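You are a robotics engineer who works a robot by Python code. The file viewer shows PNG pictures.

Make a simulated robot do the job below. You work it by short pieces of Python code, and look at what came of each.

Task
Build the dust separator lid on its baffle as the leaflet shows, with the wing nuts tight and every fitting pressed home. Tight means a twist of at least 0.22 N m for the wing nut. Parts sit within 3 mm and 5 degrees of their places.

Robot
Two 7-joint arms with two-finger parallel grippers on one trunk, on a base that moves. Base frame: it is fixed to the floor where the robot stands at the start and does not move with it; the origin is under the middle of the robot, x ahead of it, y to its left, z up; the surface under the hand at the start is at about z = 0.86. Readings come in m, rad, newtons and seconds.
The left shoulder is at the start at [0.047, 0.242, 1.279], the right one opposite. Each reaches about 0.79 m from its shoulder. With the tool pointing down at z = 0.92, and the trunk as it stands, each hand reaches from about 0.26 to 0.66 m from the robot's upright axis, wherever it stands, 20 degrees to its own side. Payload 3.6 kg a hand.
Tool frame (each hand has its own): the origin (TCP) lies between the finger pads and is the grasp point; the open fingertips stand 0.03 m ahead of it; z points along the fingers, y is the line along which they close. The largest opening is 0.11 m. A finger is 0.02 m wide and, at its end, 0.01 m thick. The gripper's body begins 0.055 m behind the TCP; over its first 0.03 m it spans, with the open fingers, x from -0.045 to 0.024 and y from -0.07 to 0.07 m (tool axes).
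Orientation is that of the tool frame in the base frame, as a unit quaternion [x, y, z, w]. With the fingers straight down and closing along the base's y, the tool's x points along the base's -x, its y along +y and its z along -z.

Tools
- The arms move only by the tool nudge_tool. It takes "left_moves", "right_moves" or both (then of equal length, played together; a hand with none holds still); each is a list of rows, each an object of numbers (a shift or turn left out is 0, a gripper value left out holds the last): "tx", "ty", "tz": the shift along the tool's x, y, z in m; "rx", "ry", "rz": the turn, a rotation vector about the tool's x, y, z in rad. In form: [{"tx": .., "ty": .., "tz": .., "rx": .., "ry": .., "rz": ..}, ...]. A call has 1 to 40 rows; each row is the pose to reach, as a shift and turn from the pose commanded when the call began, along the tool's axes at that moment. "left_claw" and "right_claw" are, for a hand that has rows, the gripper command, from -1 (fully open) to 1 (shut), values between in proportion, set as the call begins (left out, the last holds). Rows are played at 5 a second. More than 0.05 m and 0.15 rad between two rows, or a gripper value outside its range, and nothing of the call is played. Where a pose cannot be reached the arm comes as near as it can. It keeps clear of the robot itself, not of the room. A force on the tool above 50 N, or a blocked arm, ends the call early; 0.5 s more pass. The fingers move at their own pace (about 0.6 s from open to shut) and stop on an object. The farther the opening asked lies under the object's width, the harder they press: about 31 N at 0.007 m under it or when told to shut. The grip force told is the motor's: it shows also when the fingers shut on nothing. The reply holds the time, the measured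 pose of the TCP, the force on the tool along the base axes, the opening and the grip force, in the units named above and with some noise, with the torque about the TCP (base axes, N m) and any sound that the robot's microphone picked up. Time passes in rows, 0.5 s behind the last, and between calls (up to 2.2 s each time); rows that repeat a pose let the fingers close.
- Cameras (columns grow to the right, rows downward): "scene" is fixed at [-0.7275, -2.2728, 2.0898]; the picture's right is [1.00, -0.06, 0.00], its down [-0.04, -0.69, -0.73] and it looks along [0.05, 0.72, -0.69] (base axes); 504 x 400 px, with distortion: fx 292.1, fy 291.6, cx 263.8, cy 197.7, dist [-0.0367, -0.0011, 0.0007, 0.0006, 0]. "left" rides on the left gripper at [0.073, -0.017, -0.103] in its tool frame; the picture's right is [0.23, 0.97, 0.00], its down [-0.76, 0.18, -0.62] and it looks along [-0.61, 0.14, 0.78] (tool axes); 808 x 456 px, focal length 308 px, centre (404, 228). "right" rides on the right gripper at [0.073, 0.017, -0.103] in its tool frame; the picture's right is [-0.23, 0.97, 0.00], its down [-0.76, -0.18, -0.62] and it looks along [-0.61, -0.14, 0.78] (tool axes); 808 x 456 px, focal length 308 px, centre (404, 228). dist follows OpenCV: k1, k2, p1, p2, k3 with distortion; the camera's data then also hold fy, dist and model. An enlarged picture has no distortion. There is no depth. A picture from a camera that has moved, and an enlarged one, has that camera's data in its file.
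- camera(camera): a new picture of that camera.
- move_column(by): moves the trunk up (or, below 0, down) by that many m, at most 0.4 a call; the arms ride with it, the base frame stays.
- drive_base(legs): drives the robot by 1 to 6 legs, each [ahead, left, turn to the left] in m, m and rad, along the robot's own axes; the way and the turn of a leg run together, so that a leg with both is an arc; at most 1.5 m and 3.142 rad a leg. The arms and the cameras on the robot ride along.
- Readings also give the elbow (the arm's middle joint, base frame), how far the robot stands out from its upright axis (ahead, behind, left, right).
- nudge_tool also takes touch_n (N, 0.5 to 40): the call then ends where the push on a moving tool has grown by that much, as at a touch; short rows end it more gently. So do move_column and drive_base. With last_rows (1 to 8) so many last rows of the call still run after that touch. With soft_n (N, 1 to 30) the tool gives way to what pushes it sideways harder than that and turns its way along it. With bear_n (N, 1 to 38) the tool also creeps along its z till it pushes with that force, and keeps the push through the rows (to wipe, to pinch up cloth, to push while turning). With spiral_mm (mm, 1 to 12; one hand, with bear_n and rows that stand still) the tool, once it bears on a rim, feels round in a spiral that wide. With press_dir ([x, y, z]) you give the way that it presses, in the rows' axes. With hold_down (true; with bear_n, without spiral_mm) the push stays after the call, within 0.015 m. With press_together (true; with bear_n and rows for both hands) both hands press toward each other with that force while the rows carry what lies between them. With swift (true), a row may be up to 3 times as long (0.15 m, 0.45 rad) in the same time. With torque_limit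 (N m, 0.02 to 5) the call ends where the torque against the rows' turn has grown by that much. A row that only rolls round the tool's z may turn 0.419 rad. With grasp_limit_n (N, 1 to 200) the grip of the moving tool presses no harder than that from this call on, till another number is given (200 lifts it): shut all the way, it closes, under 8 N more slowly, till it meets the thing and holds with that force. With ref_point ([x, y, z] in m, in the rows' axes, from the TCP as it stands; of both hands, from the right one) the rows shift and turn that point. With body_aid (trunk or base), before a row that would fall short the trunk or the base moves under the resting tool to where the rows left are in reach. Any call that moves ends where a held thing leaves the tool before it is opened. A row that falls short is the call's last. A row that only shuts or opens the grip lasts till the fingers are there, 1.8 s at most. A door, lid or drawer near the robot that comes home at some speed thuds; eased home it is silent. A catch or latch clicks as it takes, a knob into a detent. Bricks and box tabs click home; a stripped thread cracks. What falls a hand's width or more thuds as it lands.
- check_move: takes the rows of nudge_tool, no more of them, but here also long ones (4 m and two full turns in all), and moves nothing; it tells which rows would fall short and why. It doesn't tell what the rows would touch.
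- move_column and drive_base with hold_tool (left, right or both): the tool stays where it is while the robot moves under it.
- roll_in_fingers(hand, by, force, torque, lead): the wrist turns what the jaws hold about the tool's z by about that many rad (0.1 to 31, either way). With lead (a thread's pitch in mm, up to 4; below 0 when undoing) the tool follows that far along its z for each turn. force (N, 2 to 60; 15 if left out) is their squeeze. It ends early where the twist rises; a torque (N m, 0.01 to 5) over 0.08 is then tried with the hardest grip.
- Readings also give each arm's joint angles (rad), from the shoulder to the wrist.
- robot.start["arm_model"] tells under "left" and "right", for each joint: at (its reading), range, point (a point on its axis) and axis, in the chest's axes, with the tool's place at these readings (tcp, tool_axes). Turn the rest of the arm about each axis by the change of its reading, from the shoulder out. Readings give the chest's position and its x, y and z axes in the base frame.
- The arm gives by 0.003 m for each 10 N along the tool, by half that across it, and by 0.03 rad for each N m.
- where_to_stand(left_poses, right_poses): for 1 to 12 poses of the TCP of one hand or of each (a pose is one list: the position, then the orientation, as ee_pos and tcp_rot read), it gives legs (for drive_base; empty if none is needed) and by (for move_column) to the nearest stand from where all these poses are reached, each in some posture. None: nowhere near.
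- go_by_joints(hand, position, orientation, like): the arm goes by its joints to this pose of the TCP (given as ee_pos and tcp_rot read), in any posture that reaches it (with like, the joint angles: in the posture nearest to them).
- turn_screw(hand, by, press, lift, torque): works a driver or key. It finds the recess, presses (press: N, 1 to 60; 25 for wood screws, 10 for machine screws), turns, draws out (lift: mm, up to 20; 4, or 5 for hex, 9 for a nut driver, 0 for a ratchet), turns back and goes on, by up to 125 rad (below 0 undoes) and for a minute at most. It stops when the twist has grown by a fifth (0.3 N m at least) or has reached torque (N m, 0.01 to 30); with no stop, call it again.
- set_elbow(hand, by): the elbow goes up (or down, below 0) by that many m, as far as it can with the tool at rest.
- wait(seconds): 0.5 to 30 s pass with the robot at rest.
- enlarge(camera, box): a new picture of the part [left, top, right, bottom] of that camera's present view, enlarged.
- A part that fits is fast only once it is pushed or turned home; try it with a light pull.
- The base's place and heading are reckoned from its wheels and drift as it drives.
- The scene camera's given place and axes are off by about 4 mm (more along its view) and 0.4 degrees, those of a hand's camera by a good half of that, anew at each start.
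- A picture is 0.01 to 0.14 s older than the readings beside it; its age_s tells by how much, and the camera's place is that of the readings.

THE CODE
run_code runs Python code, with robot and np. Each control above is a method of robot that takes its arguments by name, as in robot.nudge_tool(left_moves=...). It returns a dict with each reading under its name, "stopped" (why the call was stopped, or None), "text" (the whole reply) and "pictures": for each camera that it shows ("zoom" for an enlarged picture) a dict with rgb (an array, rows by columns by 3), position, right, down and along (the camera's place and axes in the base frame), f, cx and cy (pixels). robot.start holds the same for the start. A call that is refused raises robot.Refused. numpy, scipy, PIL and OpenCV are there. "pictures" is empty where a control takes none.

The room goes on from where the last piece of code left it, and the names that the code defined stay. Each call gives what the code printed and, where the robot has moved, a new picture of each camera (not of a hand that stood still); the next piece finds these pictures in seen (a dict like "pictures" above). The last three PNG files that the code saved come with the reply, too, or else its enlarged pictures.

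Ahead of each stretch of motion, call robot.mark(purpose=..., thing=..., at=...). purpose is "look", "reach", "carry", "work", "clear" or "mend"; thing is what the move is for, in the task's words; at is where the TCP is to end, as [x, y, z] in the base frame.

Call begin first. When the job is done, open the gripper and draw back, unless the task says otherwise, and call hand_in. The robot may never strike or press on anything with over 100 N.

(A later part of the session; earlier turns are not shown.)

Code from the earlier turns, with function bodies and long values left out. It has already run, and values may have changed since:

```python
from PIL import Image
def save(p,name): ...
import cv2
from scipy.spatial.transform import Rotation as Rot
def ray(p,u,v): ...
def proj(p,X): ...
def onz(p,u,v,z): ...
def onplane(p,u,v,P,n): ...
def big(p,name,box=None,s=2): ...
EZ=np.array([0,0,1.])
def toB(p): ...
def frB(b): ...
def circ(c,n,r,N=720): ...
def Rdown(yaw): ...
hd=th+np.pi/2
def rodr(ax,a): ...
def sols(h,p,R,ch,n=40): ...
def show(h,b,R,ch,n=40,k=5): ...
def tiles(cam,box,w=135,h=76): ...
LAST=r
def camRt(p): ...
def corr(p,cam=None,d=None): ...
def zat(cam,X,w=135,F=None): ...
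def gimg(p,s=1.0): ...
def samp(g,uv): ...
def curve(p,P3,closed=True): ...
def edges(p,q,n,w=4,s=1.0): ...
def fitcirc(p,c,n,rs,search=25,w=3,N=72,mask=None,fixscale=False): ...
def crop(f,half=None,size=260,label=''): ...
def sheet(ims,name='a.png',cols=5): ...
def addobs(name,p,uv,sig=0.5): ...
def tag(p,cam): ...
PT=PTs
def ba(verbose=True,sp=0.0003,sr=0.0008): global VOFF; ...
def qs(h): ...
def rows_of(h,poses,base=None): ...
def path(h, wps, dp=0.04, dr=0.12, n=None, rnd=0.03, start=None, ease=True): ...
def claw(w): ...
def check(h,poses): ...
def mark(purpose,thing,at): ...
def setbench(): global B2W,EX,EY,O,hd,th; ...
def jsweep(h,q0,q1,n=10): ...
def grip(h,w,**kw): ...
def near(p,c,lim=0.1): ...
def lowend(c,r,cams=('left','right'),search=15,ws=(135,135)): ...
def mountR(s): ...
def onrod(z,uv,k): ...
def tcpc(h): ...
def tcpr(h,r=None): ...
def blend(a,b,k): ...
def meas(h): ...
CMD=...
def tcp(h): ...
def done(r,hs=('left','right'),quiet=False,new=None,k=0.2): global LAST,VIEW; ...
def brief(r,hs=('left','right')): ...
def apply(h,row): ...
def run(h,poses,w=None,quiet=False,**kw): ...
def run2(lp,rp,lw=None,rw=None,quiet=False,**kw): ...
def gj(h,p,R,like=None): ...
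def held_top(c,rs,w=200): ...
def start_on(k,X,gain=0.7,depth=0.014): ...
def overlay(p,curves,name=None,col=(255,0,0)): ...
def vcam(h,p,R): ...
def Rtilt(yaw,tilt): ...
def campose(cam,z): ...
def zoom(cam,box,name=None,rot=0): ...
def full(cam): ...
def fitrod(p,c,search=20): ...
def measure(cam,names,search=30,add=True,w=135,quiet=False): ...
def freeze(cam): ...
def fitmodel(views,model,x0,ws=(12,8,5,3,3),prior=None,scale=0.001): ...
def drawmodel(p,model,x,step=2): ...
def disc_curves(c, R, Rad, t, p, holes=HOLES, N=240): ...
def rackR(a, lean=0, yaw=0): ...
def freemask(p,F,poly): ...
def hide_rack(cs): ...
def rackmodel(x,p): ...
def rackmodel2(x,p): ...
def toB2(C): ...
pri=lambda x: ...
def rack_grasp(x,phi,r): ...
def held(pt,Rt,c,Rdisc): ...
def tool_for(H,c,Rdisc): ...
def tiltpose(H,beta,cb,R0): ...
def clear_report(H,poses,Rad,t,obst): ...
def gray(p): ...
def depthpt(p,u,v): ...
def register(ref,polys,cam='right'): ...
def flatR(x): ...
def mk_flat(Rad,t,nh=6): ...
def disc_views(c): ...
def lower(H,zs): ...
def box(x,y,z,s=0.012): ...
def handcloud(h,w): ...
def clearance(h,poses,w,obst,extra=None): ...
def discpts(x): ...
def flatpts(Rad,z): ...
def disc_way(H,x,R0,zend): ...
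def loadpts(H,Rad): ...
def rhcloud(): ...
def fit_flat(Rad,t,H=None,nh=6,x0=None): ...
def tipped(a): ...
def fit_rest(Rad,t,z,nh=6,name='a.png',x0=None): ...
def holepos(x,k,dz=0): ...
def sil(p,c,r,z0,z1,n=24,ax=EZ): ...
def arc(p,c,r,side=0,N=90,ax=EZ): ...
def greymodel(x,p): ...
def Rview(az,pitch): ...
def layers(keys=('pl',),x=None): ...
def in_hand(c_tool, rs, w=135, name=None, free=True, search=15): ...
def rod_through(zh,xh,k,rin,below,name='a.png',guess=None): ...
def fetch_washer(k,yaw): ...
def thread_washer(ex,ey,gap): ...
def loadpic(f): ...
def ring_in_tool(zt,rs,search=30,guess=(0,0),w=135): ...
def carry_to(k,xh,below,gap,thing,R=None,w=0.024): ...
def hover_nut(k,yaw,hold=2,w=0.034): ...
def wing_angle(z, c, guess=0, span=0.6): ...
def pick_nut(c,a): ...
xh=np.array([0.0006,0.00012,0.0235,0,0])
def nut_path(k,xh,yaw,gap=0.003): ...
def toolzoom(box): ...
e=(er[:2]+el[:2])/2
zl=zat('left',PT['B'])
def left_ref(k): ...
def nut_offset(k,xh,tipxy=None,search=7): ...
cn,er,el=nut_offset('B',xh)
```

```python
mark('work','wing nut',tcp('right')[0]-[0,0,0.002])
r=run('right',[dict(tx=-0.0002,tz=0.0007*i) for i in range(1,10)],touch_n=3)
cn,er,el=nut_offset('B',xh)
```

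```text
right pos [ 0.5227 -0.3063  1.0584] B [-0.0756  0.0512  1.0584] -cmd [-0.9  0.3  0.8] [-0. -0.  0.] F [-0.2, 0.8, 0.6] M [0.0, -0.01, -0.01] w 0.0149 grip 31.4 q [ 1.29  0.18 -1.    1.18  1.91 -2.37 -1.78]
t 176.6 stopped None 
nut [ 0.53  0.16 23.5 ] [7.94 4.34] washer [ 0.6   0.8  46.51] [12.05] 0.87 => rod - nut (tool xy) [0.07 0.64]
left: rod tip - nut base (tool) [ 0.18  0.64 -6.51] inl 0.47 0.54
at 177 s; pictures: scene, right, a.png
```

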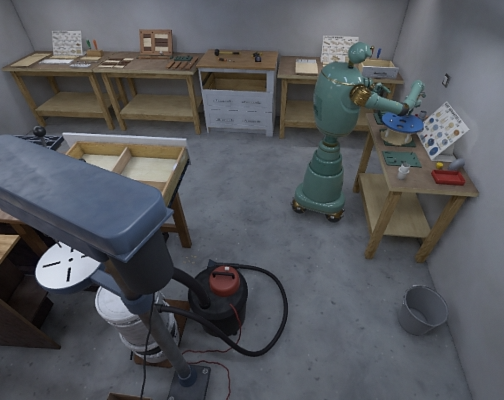

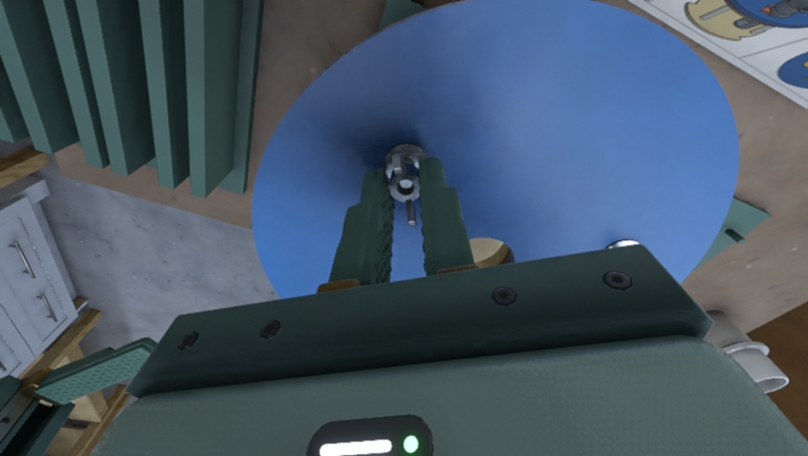

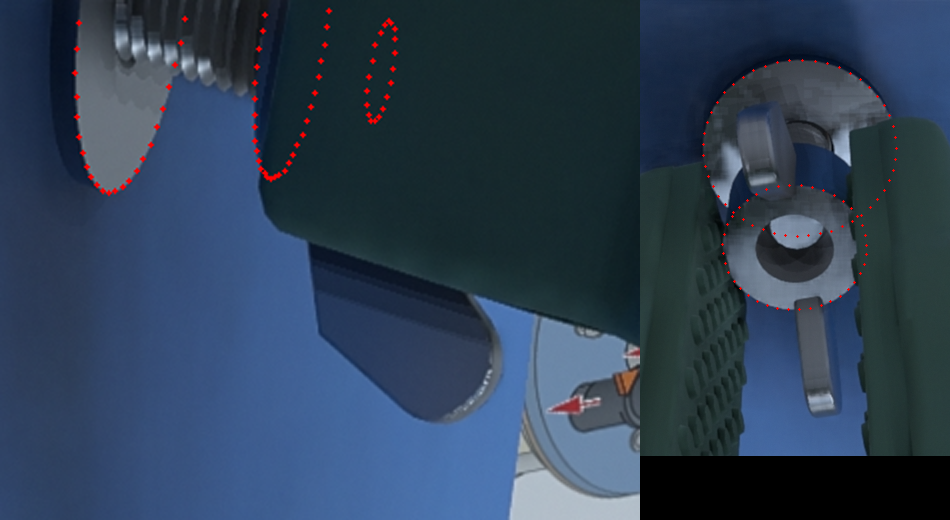

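```python
r=run('right',[dict(ty=0.0003,tz=0.001*i) for i in range(1,16)],touch_n=3)
zh=toolzoom([338,130,473,236]); save(zh,'a.png'); zl=zat('left',PT['B']); big(zl,'b.png',(220,0,590,260),3)
```

```text
right pos [ 0.5229 -0.3066  1.0506] B [-0.0754  0.0514  1.0506] -cmd [0. 0. 0.] [0. 0. 0.] F [1.9, 1.8, -0.6] M [0.07, -0.05, -0.04] w 0.0148 grip 31.3 q [ 1.27  0.18 -0.99  1.18  1.88 -2.35 -1.8 ]
t 178.8 stopped stopped in row 9 (right hand): the force on the tool changed by as much as was asked; the commanded pose now lies on the row's line, as far along as the tool got ["stopped in row 9 (right hand): the force on the tool changed by as much as was asked; the commanded pose now lies on the row's line, as far along as the tool got"]
at 179 s; pictures: scene, right, a.png, b.png
```

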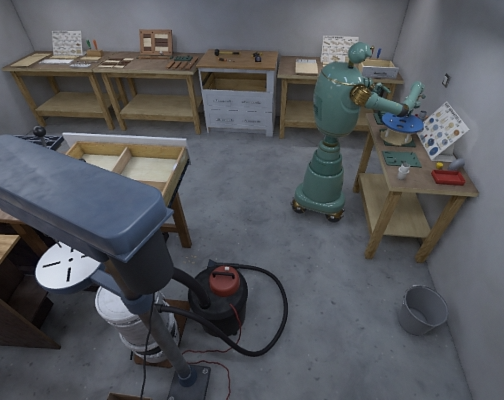

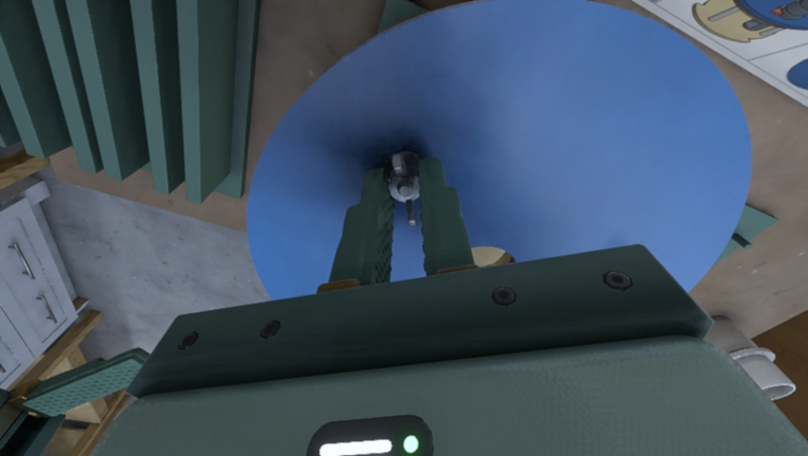

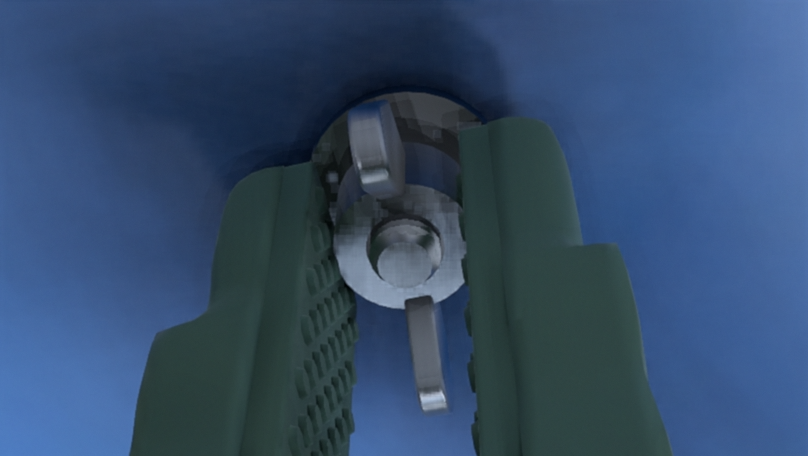

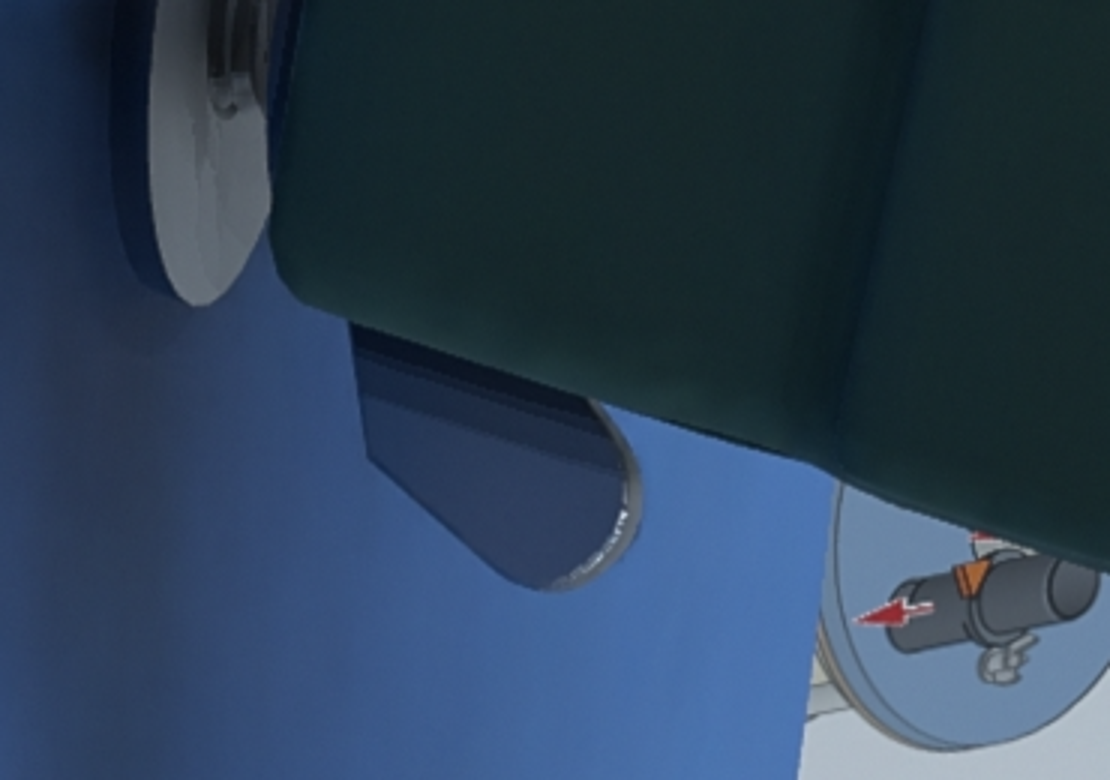

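```python
def washer_depth():
    zh=toolzoom([338,130,473,236]); return zh
z0=meas('right')[0][2]; p0,R0=tcp('right')
rows=[dict(rz=float(a)) for a in np.linspace(0,np.pi,11)[1:]]
r=run('right',rows,bear_n=3,torque_limit=0.15,ref_point=[0.0005,0.00015,0.028])
print('sank',(z0-meas('right')[0][2])*1000, 'turned',Rot.from_matrix(R0.T@meas('right')[1]).as_rotvec()); print([l for l in r['text'].split('\n') if 'allow' in l])
zh=toolzoom([338,130,473,236]); save(zh,'a.png'); zl=zat('left',PT['B']); big(zl,'b.png',(220,0,590,260),3)
```

```text
right pos [ 0.5223 -0.3053  1.0497] B [-0.0765  0.0506  1.0497] -cmd [0. 0. 0.] [0. 0. 0.] F [-4.0, 0.0, 4.0] M [-0.05, 0.04, 0.07] w 0.0148 grip 30.8 q [ 1.51  0.25 -1.44  1.16  2.05 -1.96  1.2 ]
t 181.3 stopped None 
sank 0.946206596300847 turned [ 0.0086 -0.0086 -3.1367]
["right joints allow a turn about the tool's z of: [1.92, -4.363]"]
at 181 s; pictures: scene, right, a.png, b.png
```

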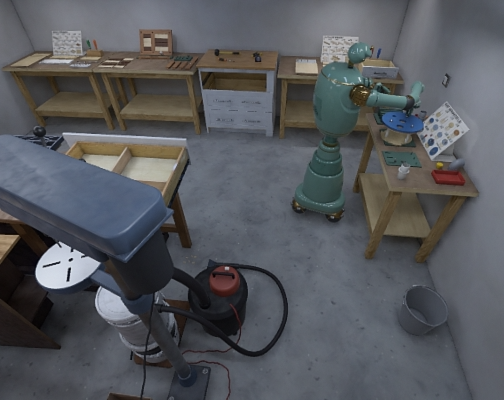

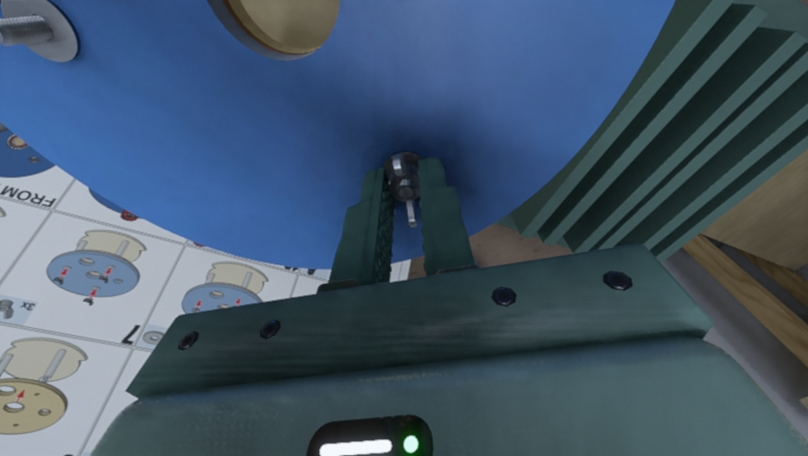

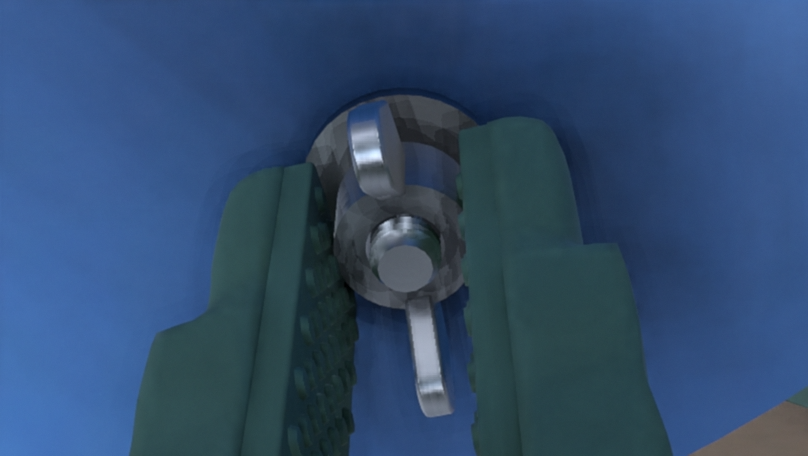

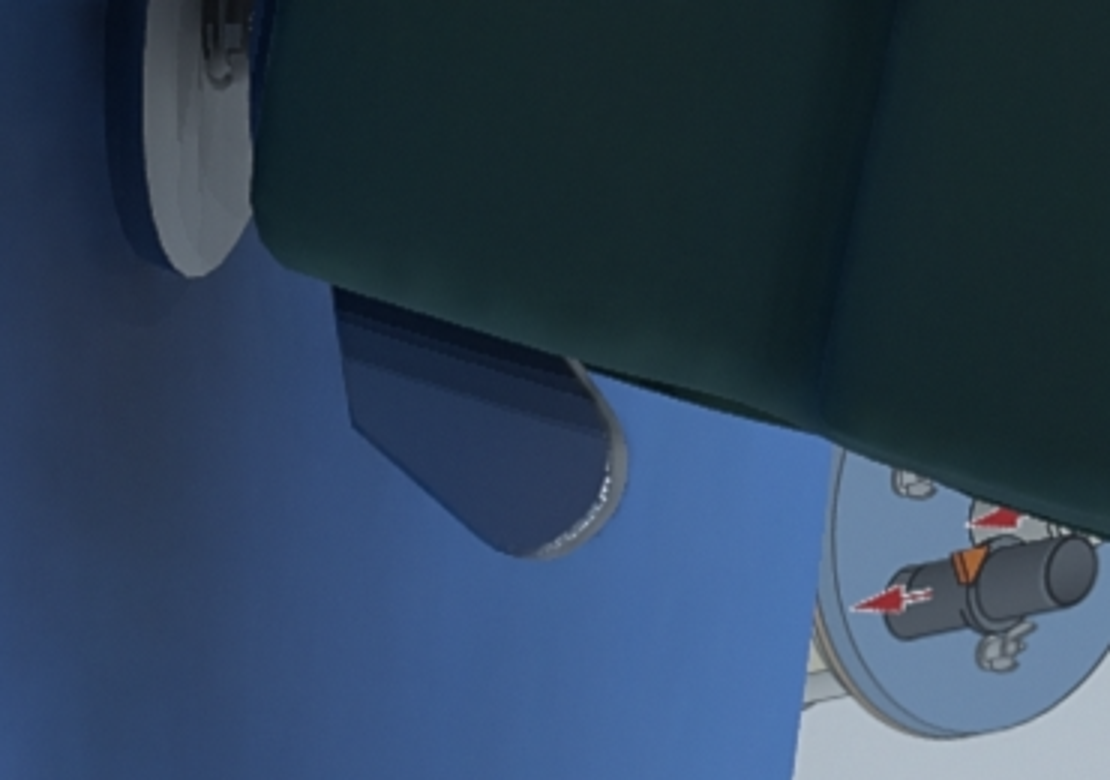

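```python
def rod_in_tool(k,guess=(0,0),search=25):
    zt=blend(meas('right'),tcp('right'),0.5)[0][2]-1.030; z=toolzoom([338,150,473,226]); f=fitrod(z,np.r_[guess,zt],search); c=onz(z,*f['uv'],zt); return c,f
ROLL=np.array([0.06,0.17,0.30,0.43,0.56,0.69,0.81,0.92,1.0])
def back(k,piv,dz=0.0):
    rows=[dict(tz=0.0)]*2+[dict(rz=float(-np.pi*s),tz=float(dz*s)) for s in ROLL]
    p,R=tcp('right'); ps=[]
    for row in rows:
        Rn=R@rodr(EZ,row.get('rz',0)); ps.append((p+R@(piv+[0,0,row.get('tz',0)])-Rn@piv,Rn))
    return run('right',ps,w=0.052,quiet=True)
def status(k,name='a.png'):
    c,f=rod_in_tool(k); fn=fitcirc(f['p'],np.r_[c[:2],c[2]+0.004],EZ,[0.008],20,N=120); a=wing_angle(f['p'],onz(f['p'],*fn['uv'],c[2]+0.004))
    # nut top below rod tip, from the offset of their centres
    o,d=ray(f['p'],*fn['uv']); s=((c[:2]-o[:2])@d[:2])/(d[:2]@d[:2]); zn=(o+s*d)[2]
    print('rod in tool',(c*1000).round(2),'inl %.2f/%.2f'%(f['inl'],fn['inl']),'tip above nut %.2f'%((zn-c[2])*1000),'wing %.2f'%a,'F',LAST['right_wrist_force'],'q',np.round(qs('right'),2))
    Image.fromarray(overlay(f['p'],[circ(c,EZ,0.003,30),circ(np.r_[c[:2],zn],EZ,0.008,40)])).save(name); return c,zn,a,f['inl']
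CMD['right']=(CMD['right'][0],blend(CMD['right'],(None if 0 else CMD['right'][0],Rdown(hd+np.radians(35))),0.6)[1])
back('B',np.array([0.0005,0.00015,0]))
c,zn,a,inl=status('B')
```

```text
rod in tool [ 0.09 -0.67 19.  ] inl 0.78/0.72 tip above nut 4.27 wing -0.02 F [-0.8, 0.3, 0.3] q [ 1.29  0.18 -1.03  1.17  1.9  -2.31 -1.82]
at 185 s; pictures: scene, right, a.png
```

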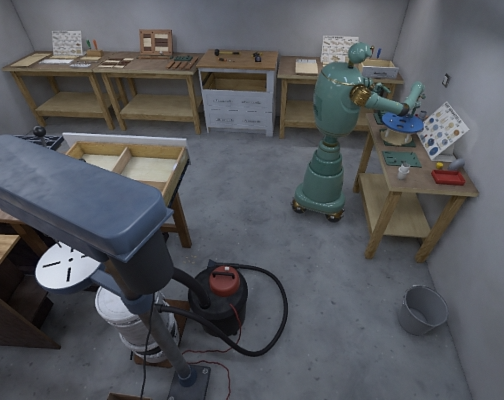

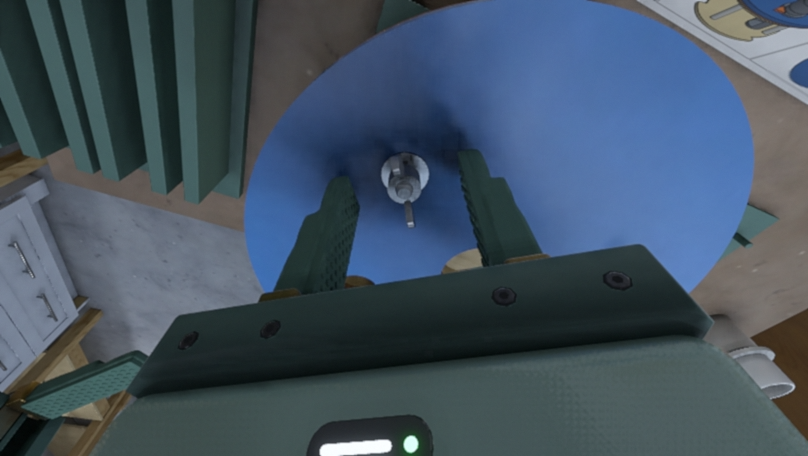

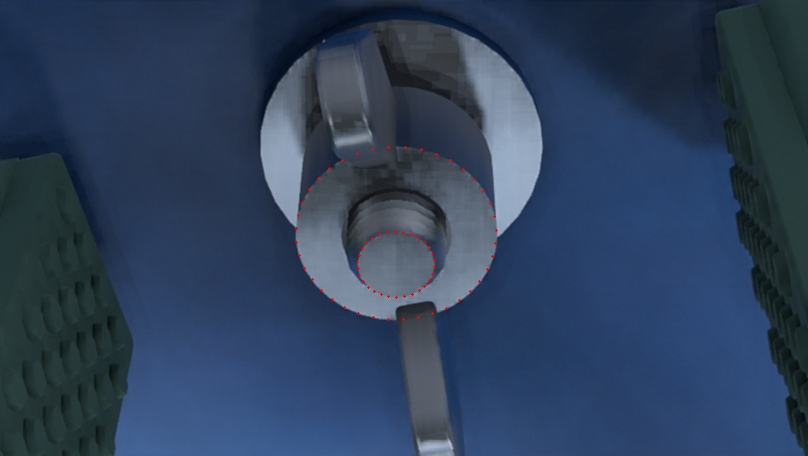

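```python
PIV=np.array([0.0,0.00015,0])
def forward(c,a=0.0,roll=ROLL,total=np.pi,limit=0.15,quiet=False):
    p,R=tcp('right'); e=np.r_[(c-PIV)[:2]*0.8,0]; ax=p+R@(e+PIV); ps=[]
    for s in [0,0]+list(roll):
        Rn=R@rodr(EZ,a+total*s); ps.append((ax-Rn@PIV-[0,0,0.00125*total*s/(2*np.pi)],Rn))
    return run('right',ps,w=0.0,torque_limit=limit,quiet=quiet)
mark('work','wing nut',tcp('right')[0]-[0,0,0.004])
for i in range(5):
    r=forward(c)
    if r['stopped']: break
    back('B',PIV); c,zn,a,inl=status('B')
    if inl<0.5 or abs(a)>0.25 or np.abs(c[:2]).max()>0.003 or zn-c[2]>0.0075: break
```

```text
right pos [ 0.5232 -0.3061  1.0476] B [-0.076   0.0517  1.0476] -cmd [ 1.7 -0.8 -1.2] [ 3. -2. -8.] F [1.2, 2.1, 1.0] M [0.01, -0.08, 0.06] w 0.0148 grip 30.7 q [ 1.51  0.26 -1.45  1.18  2.04 -1.94  1.2 ]
t 188.1 stopped None 
rod in tool [ 0.08  0.37 18.24] inl 0.61/0.72 tip above nut 4.93 wing 0.06 F [0.1, 0.0, -0.2] q [ 1.28  0.17 -1.01  1.16  1.89 -2.33 -1.81]
right pos [ 0.5229 -0.3052  1.0462] B [-0.0768  0.0512  1.0462] -cmd [ 0.8  0.3 -1.8] [ 0. -4. -7.] F [1.4, 2.6, 0.5] M [-0.04, -0.04, 0.04] w 0.0145 grip 30.8 q [ 1.52  0.26 -1.46  1.18  2.05 -1.94  1.2 ]
t 193.8 stopped None 
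rod in tool [ 0.16  0.51 17.16] inl 0.65/0.68 tip above nut 5.52 wing 0.07 F [-0.5, 1.0, 0.1] q [ 1.28  0.18 -1.02  1.17  1.89 -2.32 -1.82]
right pos [ 0.5231 -0.3056  1.0461] B [-0.0764  0.0515  1.0461] -cmd [ 0.6  0.3 -0.9] [-2. -4. -1.] F [-2.3, -0.2, 1.4] M [0.05, 0.04, 0.0] w 0.0147 grip 30.8 q [ 1.51  0.26 -1.44  1.18  2.05 -1.96  1.2 ]
t 199.6 stopped None 
rod in tool [ 0.05 -0.31 16.34] inl 0.65/0.69 tip above nut 6.17 wing 0.07 F [-0.3, -0.2, 0.3] q [ 1.29  0.18 -1.03  1.17  1.9  -2.31 -1.82]
right pos [ 0.5242 -0.3064  1.0456] B [-0.0759  0.0527  1.0456] -cmd [ 1.5 -0.7 -0.6] [-1.  2. -2.] F [0.9, -0.1, 2.4] M [0.05, -0.06, 0.05] w 0.0148 grip 31.2 q [ 1.52  0.25 -1.45  1.17  2.05 -1.95  1.2 ]
t 205.3 stopped None 
rod in tool [ 0.84  0.38 16.2 ] inl 0.60/0.64 tip above nut 6.74 wing 0.07 F [-0.1, -0.1, 0.1] q [ 1.3   0.18 -1.04  1.18  1.9  -2.3  -1.82]
right pos [ 0.5227 -0.3054  1.0457] B [-0.0766  0.051   1.0457] -cmd [-0.8  0.3  0.1] [-0.  2. -1.] F [-4.9, 0.2, 0.0] M [0.02, 0.05, 0.0] w 0.0149 grip 31.2 q [ 1.51  0.25 -1.45  1.16  2.05 -1.95  1.19]
t 211.2 stopped None 
rod in tool [-0.23 -0.88 15.69] inl 0.65/0.68 tip above nut 7.34 wing -0.14 F [-1.3, -0.3, -1.0] q [ 1.3   0.18 -1.04  1.16  1.89 -2.29 -1.84]
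at 215 s; pictures: scene, a.png
```

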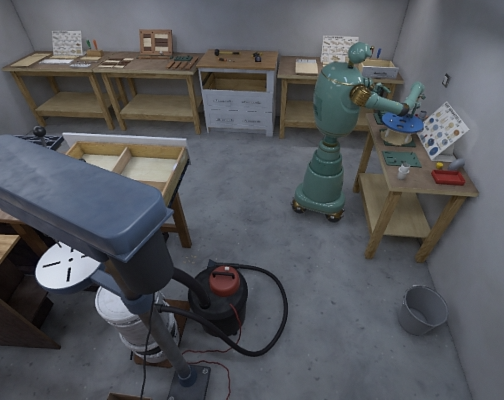

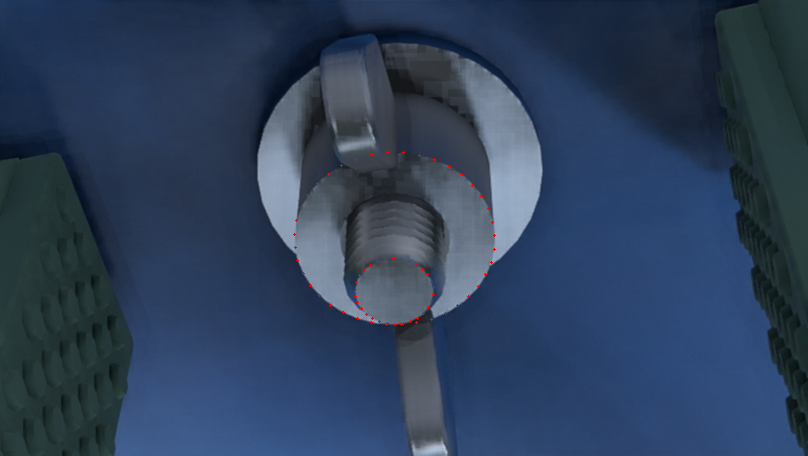

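```python
r=forward(c)
if not r['stopped']:
    back('B',PIV); c,zn,a,inl=status('B')
    zl=zat('left',PT['B']); big(zl,'b.png',(220,0,590,260),3)
    p0,R0=tcp('right')
    r=forward(c,roll=np.linspace(0,1,17)[1:],limit=0.15)
    print('turned',Rot.from_matrix(R0.T@meas('right')[1]).as_rotvec())
    zl=zat('left',PT['B']); big(zl,'c.png',(220,0,590,260),3)
```

```text
right pos [ 0.5227 -0.3061  1.0454] B [-0.0758  0.0512  1.0454] -cmd [-0.4 -1.2  0.4] [-4.  0. -2.] F [-2.3, -3.1, 2.4] M [-0.1, 0.02, 0.03] w 0.0148 grip 31.0 q [ 1.51  0.25 -1.45  1.16  2.05 -1.95  1.19]
t 218.0 stopped None 
rod in tool [-0.11  0.85 15.03] inl 0.58/0.53 tip above nut 7.97 wing -0.46 F [-0.7, -0.4, -0.7] q [ 1.3   0.18 -1.05  1.16  1.89 -2.29 -1.83]
right pos [ 0.5245 -0.3052  1.0442] B [-0.0771  0.0528  1.0442] -cmd [0. 0. 0.] [0. 0. 0.] F [-1.1, 0.6, 0.6] M [0.04, 0.08, -0.14] w 0.0138 grip 31.2 q [ 1.5   0.25 -1.43  1.16  2.03 -1.96  1.03]
t 228.3 stopped stopped in row 18 (right hand): the torque grew by the amount asked; the commanded pose is now the measured one ['stopped in row 18 (right hand): the torque grew by the amount asked; the commanded pose is now the measured one']
turned [0.0011 0.0075 2.9754]
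at 228 s; pictures: scene, right, a.png, b.png, c.png
```

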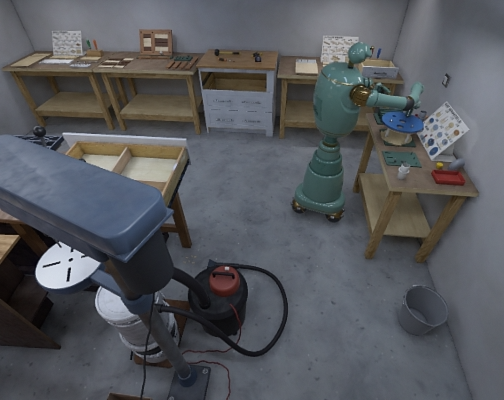

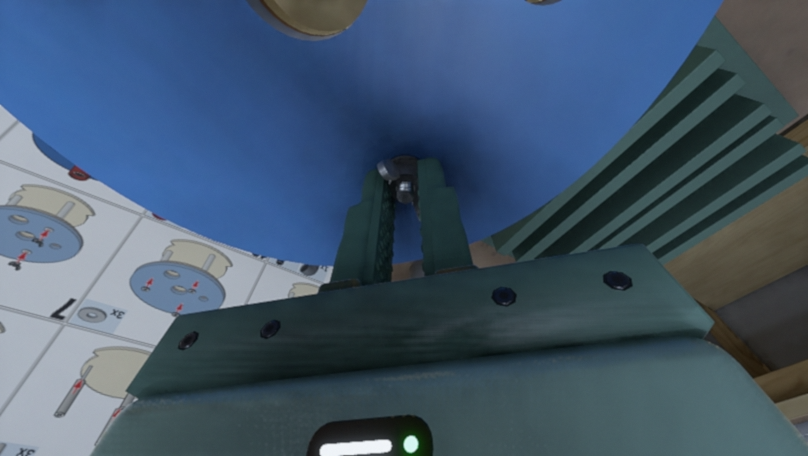

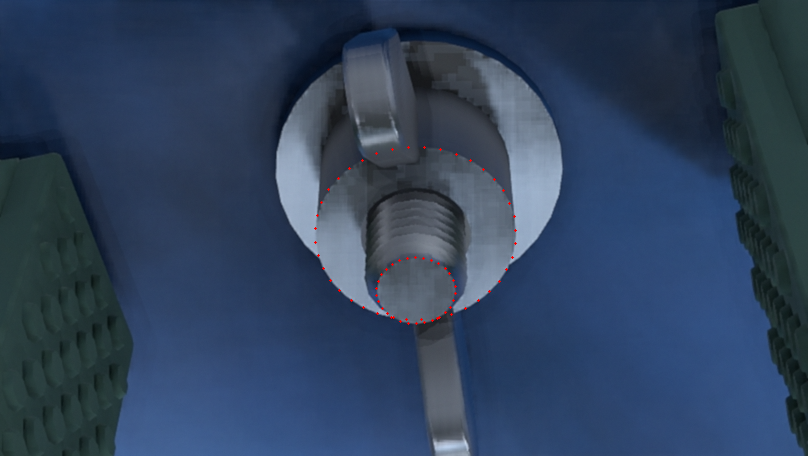

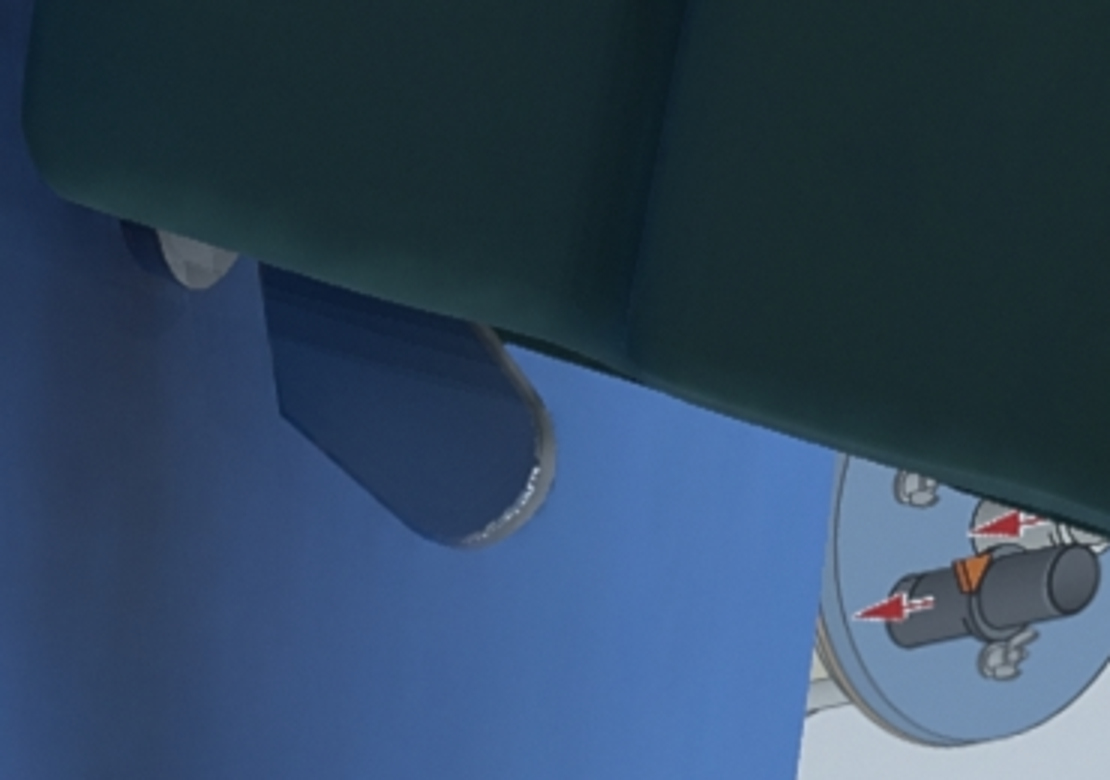

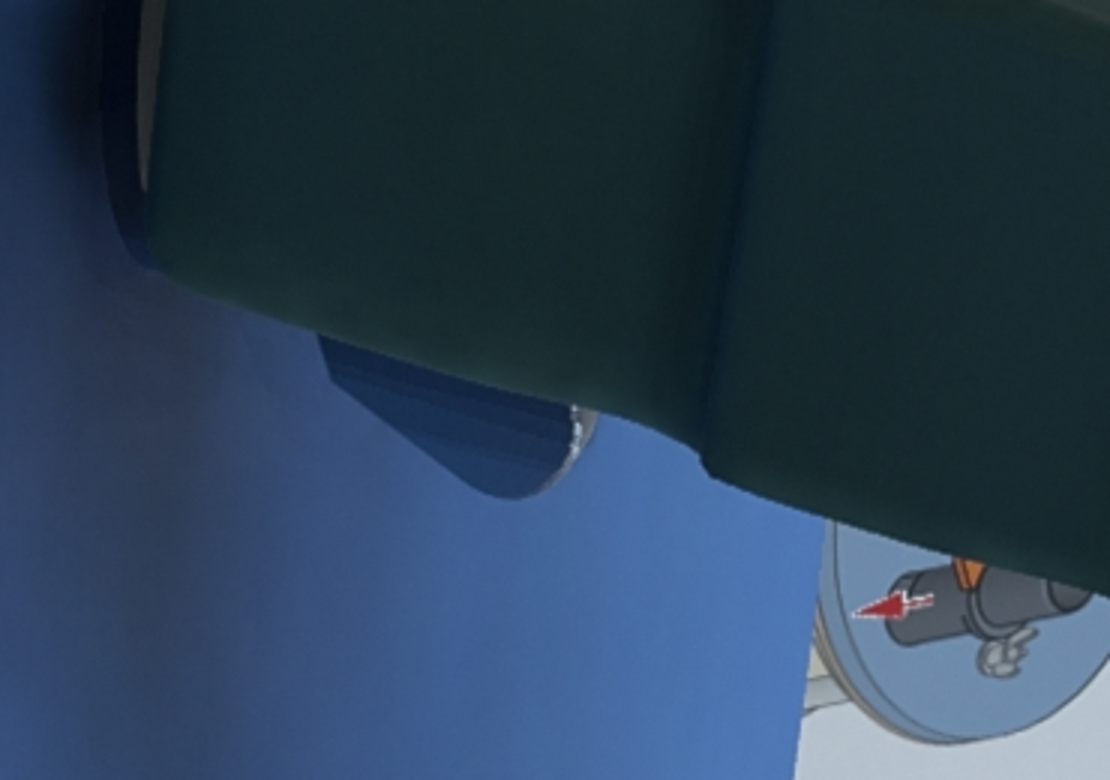

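```python
Fl0=full('left'); save(toolzoom([338,140,473,216]),'a.png')
r=run('right',[dict(rz=0.025*i) for i in range(1,5)]+[dict(rz=0.1)]*2)
save(toolzoom([338,140,473,216]),'b.png')
def lidmove(F0,name=None):
    F1=full('left'); out=[]
    for k in 'AC':
        u=proj(F0,PT[k]-[0,0,0.01]); p0=np.float32([[u]]); p1,st,er=cv2.calcOpticalFlowPyrLK(gray(F0),gray(F1),p0,None,winSize=(21,21),maxLevel=2); out.append((p1-p0)[0,0].round(2))
    print('rod A, C flow px',out)
lidmove(Fl0)
```

```text
right pos [ 0.5242 -0.3057  1.0444] B [-0.0766  0.0526  1.0444] -cmd [-0.3 -0.5  0.1] [ 0. -1. 11.] F [0.6, 1.6, 1.3] M [-0.04, -0.08, 0.12] w 0.0139 grip 31.2 q [ 1.51  0.26 -1.44  1.17  2.04 -1.95  1.12]
t 229.6 stopped None 
rod A, C flow px [array([0.18, 0.53], dtype=float32), array([0.12, 0.49], dtype=float32)]
at 230 s; pictures: scene, right, a.png, b.png
```

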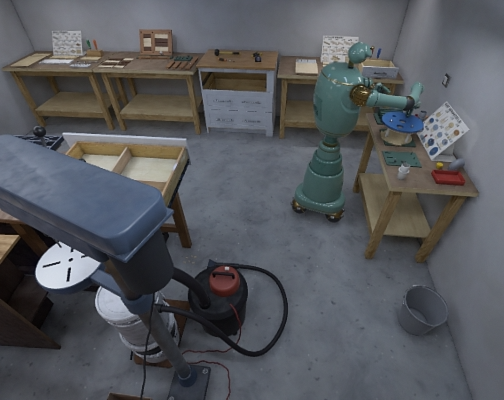

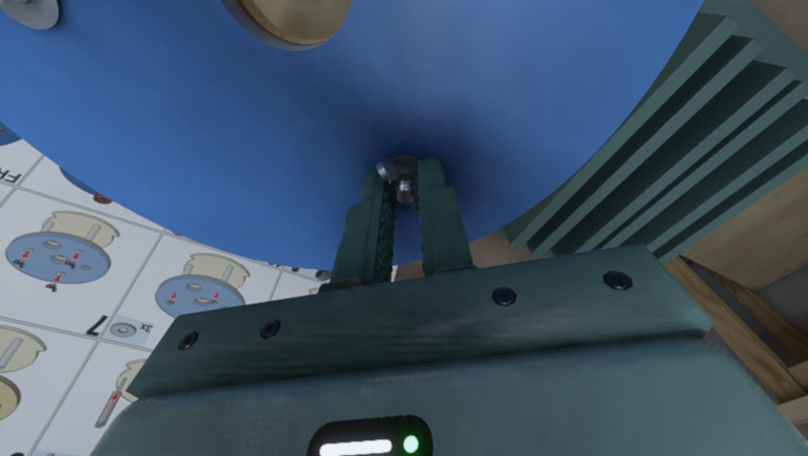

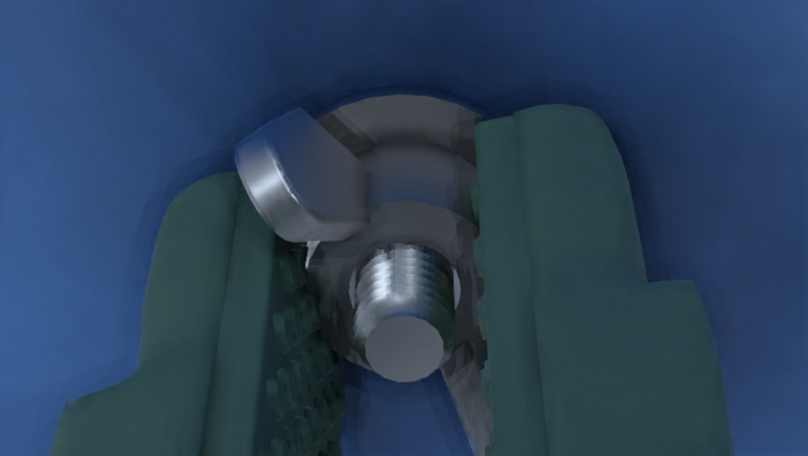

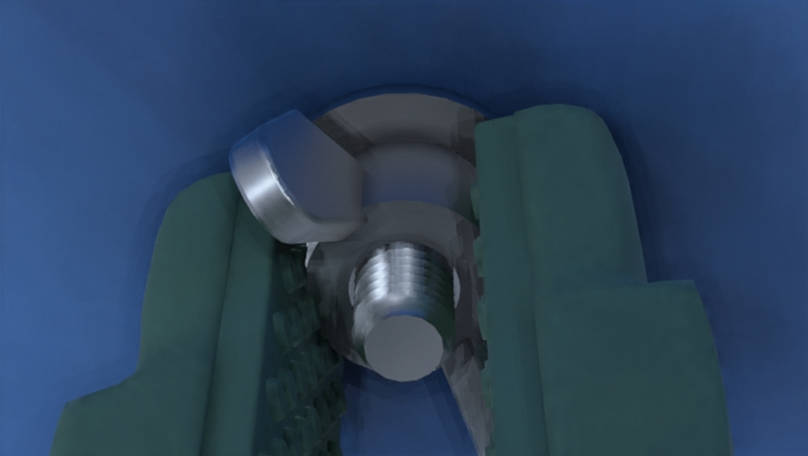

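```python
p0,R0=meas('right')
r=run('right',[dict(rz=0.05*i,tz=0.00001*i) for i in range(1,25)],torque_limit=0.25)
print('turned',Rot.from_matrix(R0.T@meas('right')[1]).as_rotvec()); print(r['text'])
save(toolzoom([338,140,473,216]),'b.png'); lidmove(Fl0)
```

```text
right pos [ 0.5241 -0.306   1.0439] B [-0.0762  0.0525  1.0439] -cmd [-0.3 -0.6 -0.1] [-3. -1. 16.] F [-1.3, -1.1, 0.6] M [-0.03, 0.03, 0.21] w 0.014 grip 31.3 q [ 1.6   0.25 -1.62  1.16  2.12 -1.81  2.25]
t 235.5 stopped None 
turned [ 0.0035 -0.0002  1.1906]
time_s: 235.5
left_ee_pos: [0.3705, -0.1527, 1.109]
left_tcp_rot: [0.754, 0.209, 0.164, 0.6]
left_wrist_force: [-0.4, 0.1, -0.4]
left_moment: [0.01, 0.01, 0.0]
left_width: 0.0899
left_finger_force: 0.1
left_joint angles: [1.051, 1.065, -1.332, 2.241, 1.086, -0.201, -1.379]
left_elbow: [0.1105, 0.2423, 1.1766]
right_ee_pos: [0.5245, -0.306, 1.0441]
right_tcp_rot: [0.331, 0.944, -0.002, 0.003]
right_wrist_force: [-1.3, -1.1, 0.6]
right_moment: [-0.03, 0.03, 0.21]
right_width: 0.014
right_finger_force: 31.3
right_joint angles: [1.604, 0.253, -1.623, 1.164, 2.115, -1.806, 2.248]
right_elbow: [0.3458, -0.5339, 1.2551]
right joints allow a turn about the tool's z of: [1.222, -5.585]
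trunk travel left (down, up): [-0.388, 0.375]
robot x, y, heading: [-0.0361, -0.2772, 0.093]
stands out: [0.613, 0.295, 0.567, 0.359]
chest position: [-0.0093, -0.2717, 1.2734]
chest axes: [[0.9923, 0.0936, -0.0806], [-0.0939, 0.9956, -0.0001], [0.0802, 0.0076, 0.9967]]
rod A, C flow px [array([-0.03, -0.03], dtype=float32), array([-0.1 ,  0.03], dtype=float32)]
at 235 s; pictures: scene, right, b.png
```

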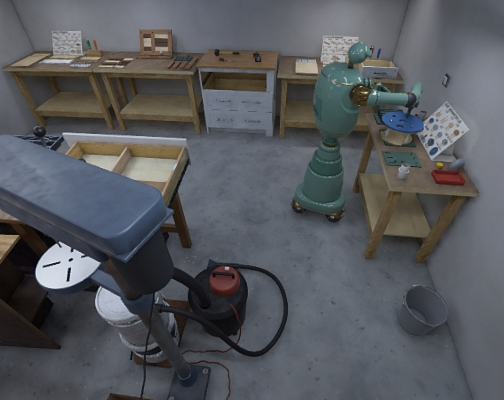

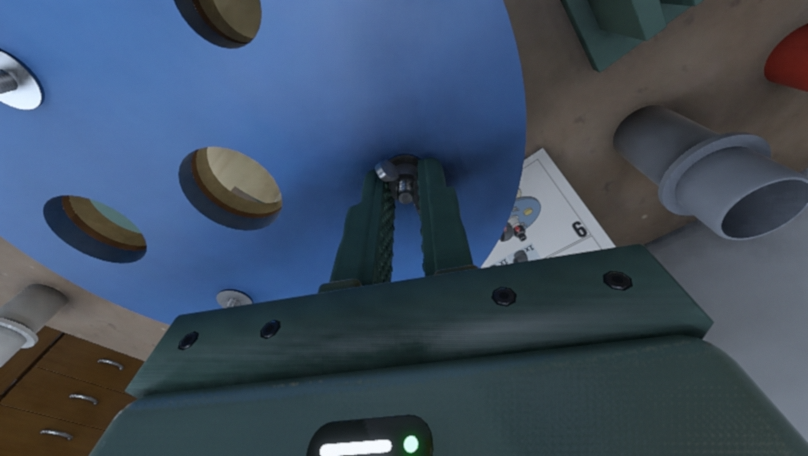

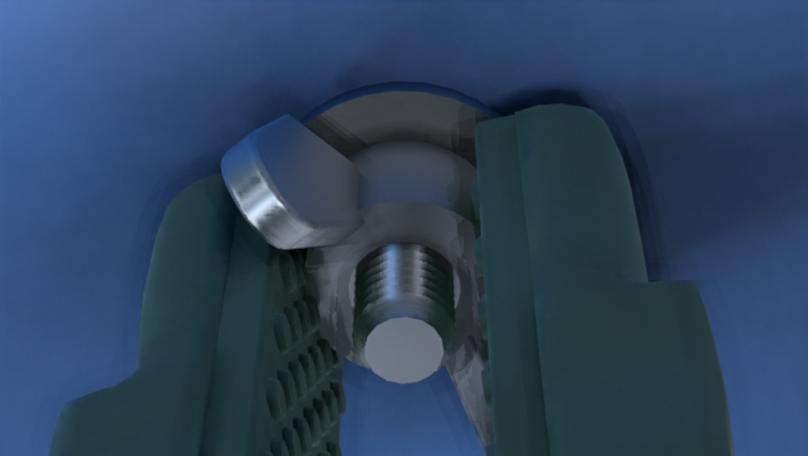

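```python
p0,R0=meas('right')
r=run('right',[dict(rz=0.07*i,tz=0.000014*i) for i in range(1,11)],torque_limit=0.18)
print('turned',Rot.from_matrix(R0.T@meas('right')[1]).as_rotvec())
save(toolzoom([338,140,473,216]),'b.png'); lidmove(Fl0)
```

```text
right pos [ 0.5239 -0.3058  1.0438] B [-0.0764  0.0523  1.0438] -cmd [0. 0. 0.] [0. 0. 0.] F [-1.5, -0.4, 1.1] M [-0.01, 0.02, 0.04] w 0.0141 grip 30.9 q [ 1.63  0.25 -1.67  1.16  2.14 -1.77  2.54]
t 237.2 stopped stopped in row 5 (right hand): the torque grew by the amount asked; the commanded pose is now the measured one ['stopped in row 5 (right hand): the torque grew by the amount asked; the commanded pose is now the measured one']
turned [0.0023 0.0041 0.3156]
rod A, C flow px [array([-0.02, -0.03], dtype=float32), array([-0.16, -0.06], dtype=float32)]
at 237 s; pictures: scene, right, b.png
```

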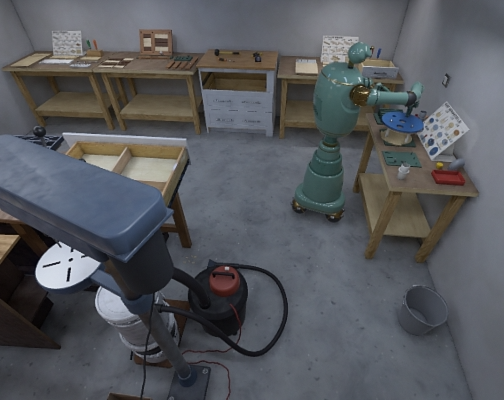

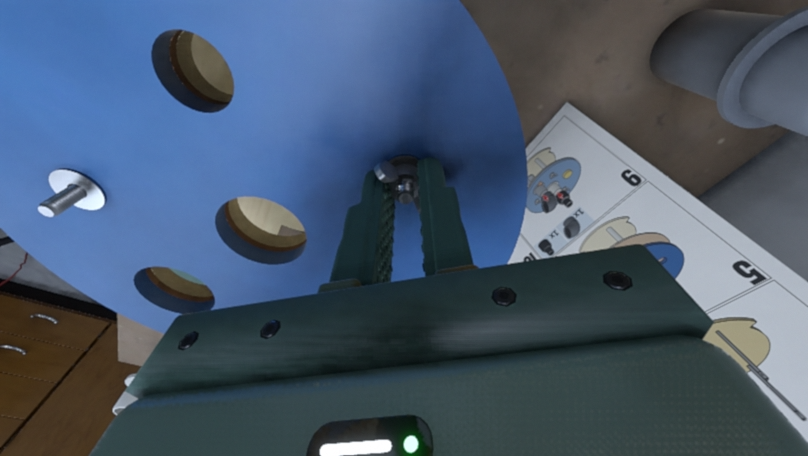

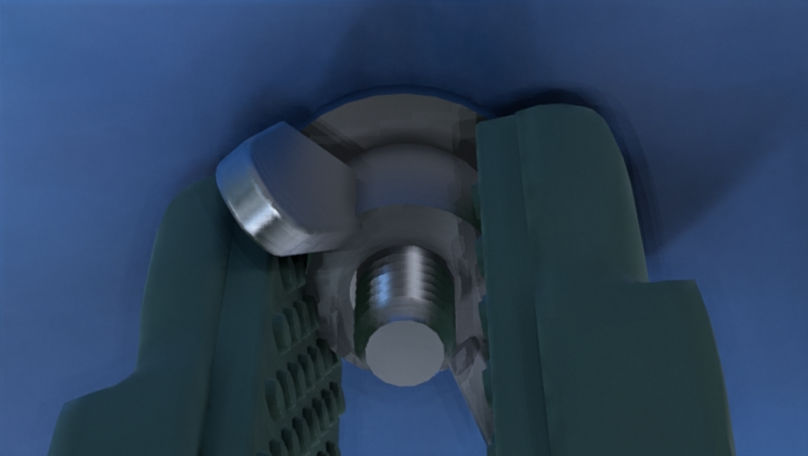

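```python
p0,R0=meas('right')
r=run('right',[dict(rz=0.035*i) for i in range(1,17)],torque_limit=0.30)
print('turned',Rot.from_matrix(R0.T@meas('right')[1]).as_rotvec())
save(toolzoom([338,140,473,216]),'b.png'); lidmove(Fl0)
```

```text
right pos [ 0.5242 -0.3056  1.044 ] B [-0.0766  0.0525  1.044 ] -cmd [0. 0. 0.] [0. 0. 0.] F [-1.4, 0.1, 1.3] M [0.03, 0.03, 0.06] w 0.0141 grip 30.3 q [ 1.63  0.25 -1.67  1.16  2.14 -1.77  2.55]
t 238.1 stopped stopped in row 2 (right hand): the torque grew by the amount asked; the commanded pose is now the measured one ['stopped in row 2 (right hand): the torque grew by the amount asked; the commanded pose is now the measured one']
turned [-0.0004 -0.002   0.0063]
rod A, C flow px [array([-0.03, -0.04], dtype=float32), array([-0.1 , -0.09], dtype=float32)]
at 238 s; pictures: scene, b.png
```

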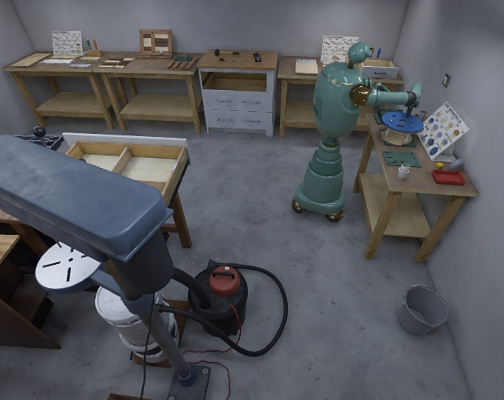

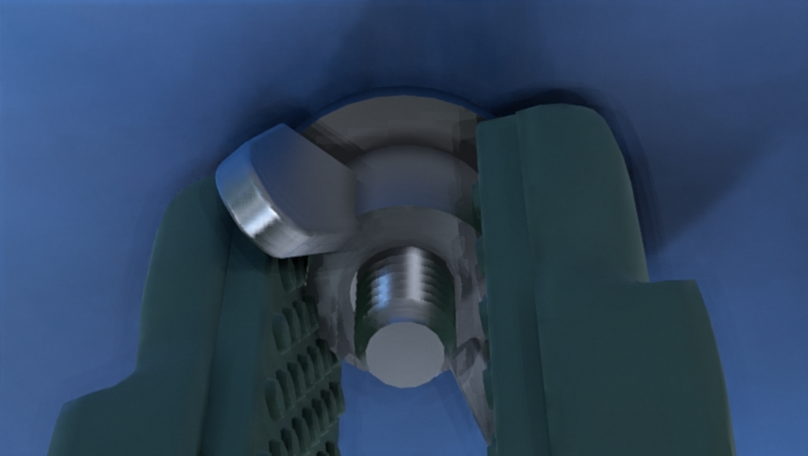

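```python
import inspect
print({k:np.round(toB(v),4) for k,v in PT.items()})
```

```text
{'A': array([ 0.0154, -0.0912,  1.0301]), 'B': array([-0.0762,  0.0514,  1.03  ]), 'C': array([0.0784, 0.0453, 1.03  ]), 'sp3': array([0.3443, 0.0514, 0.9679]), 'sp2': array([0.2843, 0.0511, 0.9679]), 'w1': array([ 0.2321, -0.0843,  0.8698]), 'w2': array([ 0.3229, -0.123 ,  0.8698]), 'w3': array([0.2972, 0.0055, 0.8698]), 'n1': array([0.2405, 0.0014, 0.8779]), 'n2': array([ 0.2805, -0.0522,  0.8778]), 'n3': array([ 0.3348, -0.0376,  0.8778]), 'sp1': array([0.2244, 0.0508, 0.9679]), 'A0': array([ 0.0163, -0.0909,  1.03  ]), 'B0': array([-0.0757,  0.0521,  1.03  ]), 'C0': array([0.0793, 0.0461, 1.03  ])}
at 238 s; pictures: none, as the robot has not moved
```

```python
print(ROLL,PIV)
F=full('right'); Image.fromarray(F['rgb']).save('a.png')
F=full('left'); Image.fromarray(F['rgb']).save('b.png')
z=zat('scene',frB([0.36,-0.05,0.88]),90); Image.fromarray(z['rgb']).save('c.png')
```

```text
[0.06 0.17 0.3  0.43 0.56 0.69 0.81 0.92 1.  ] [0.     0.0001 0.    ]
at 238 s; pictures: a.png, b.png, c.png
```

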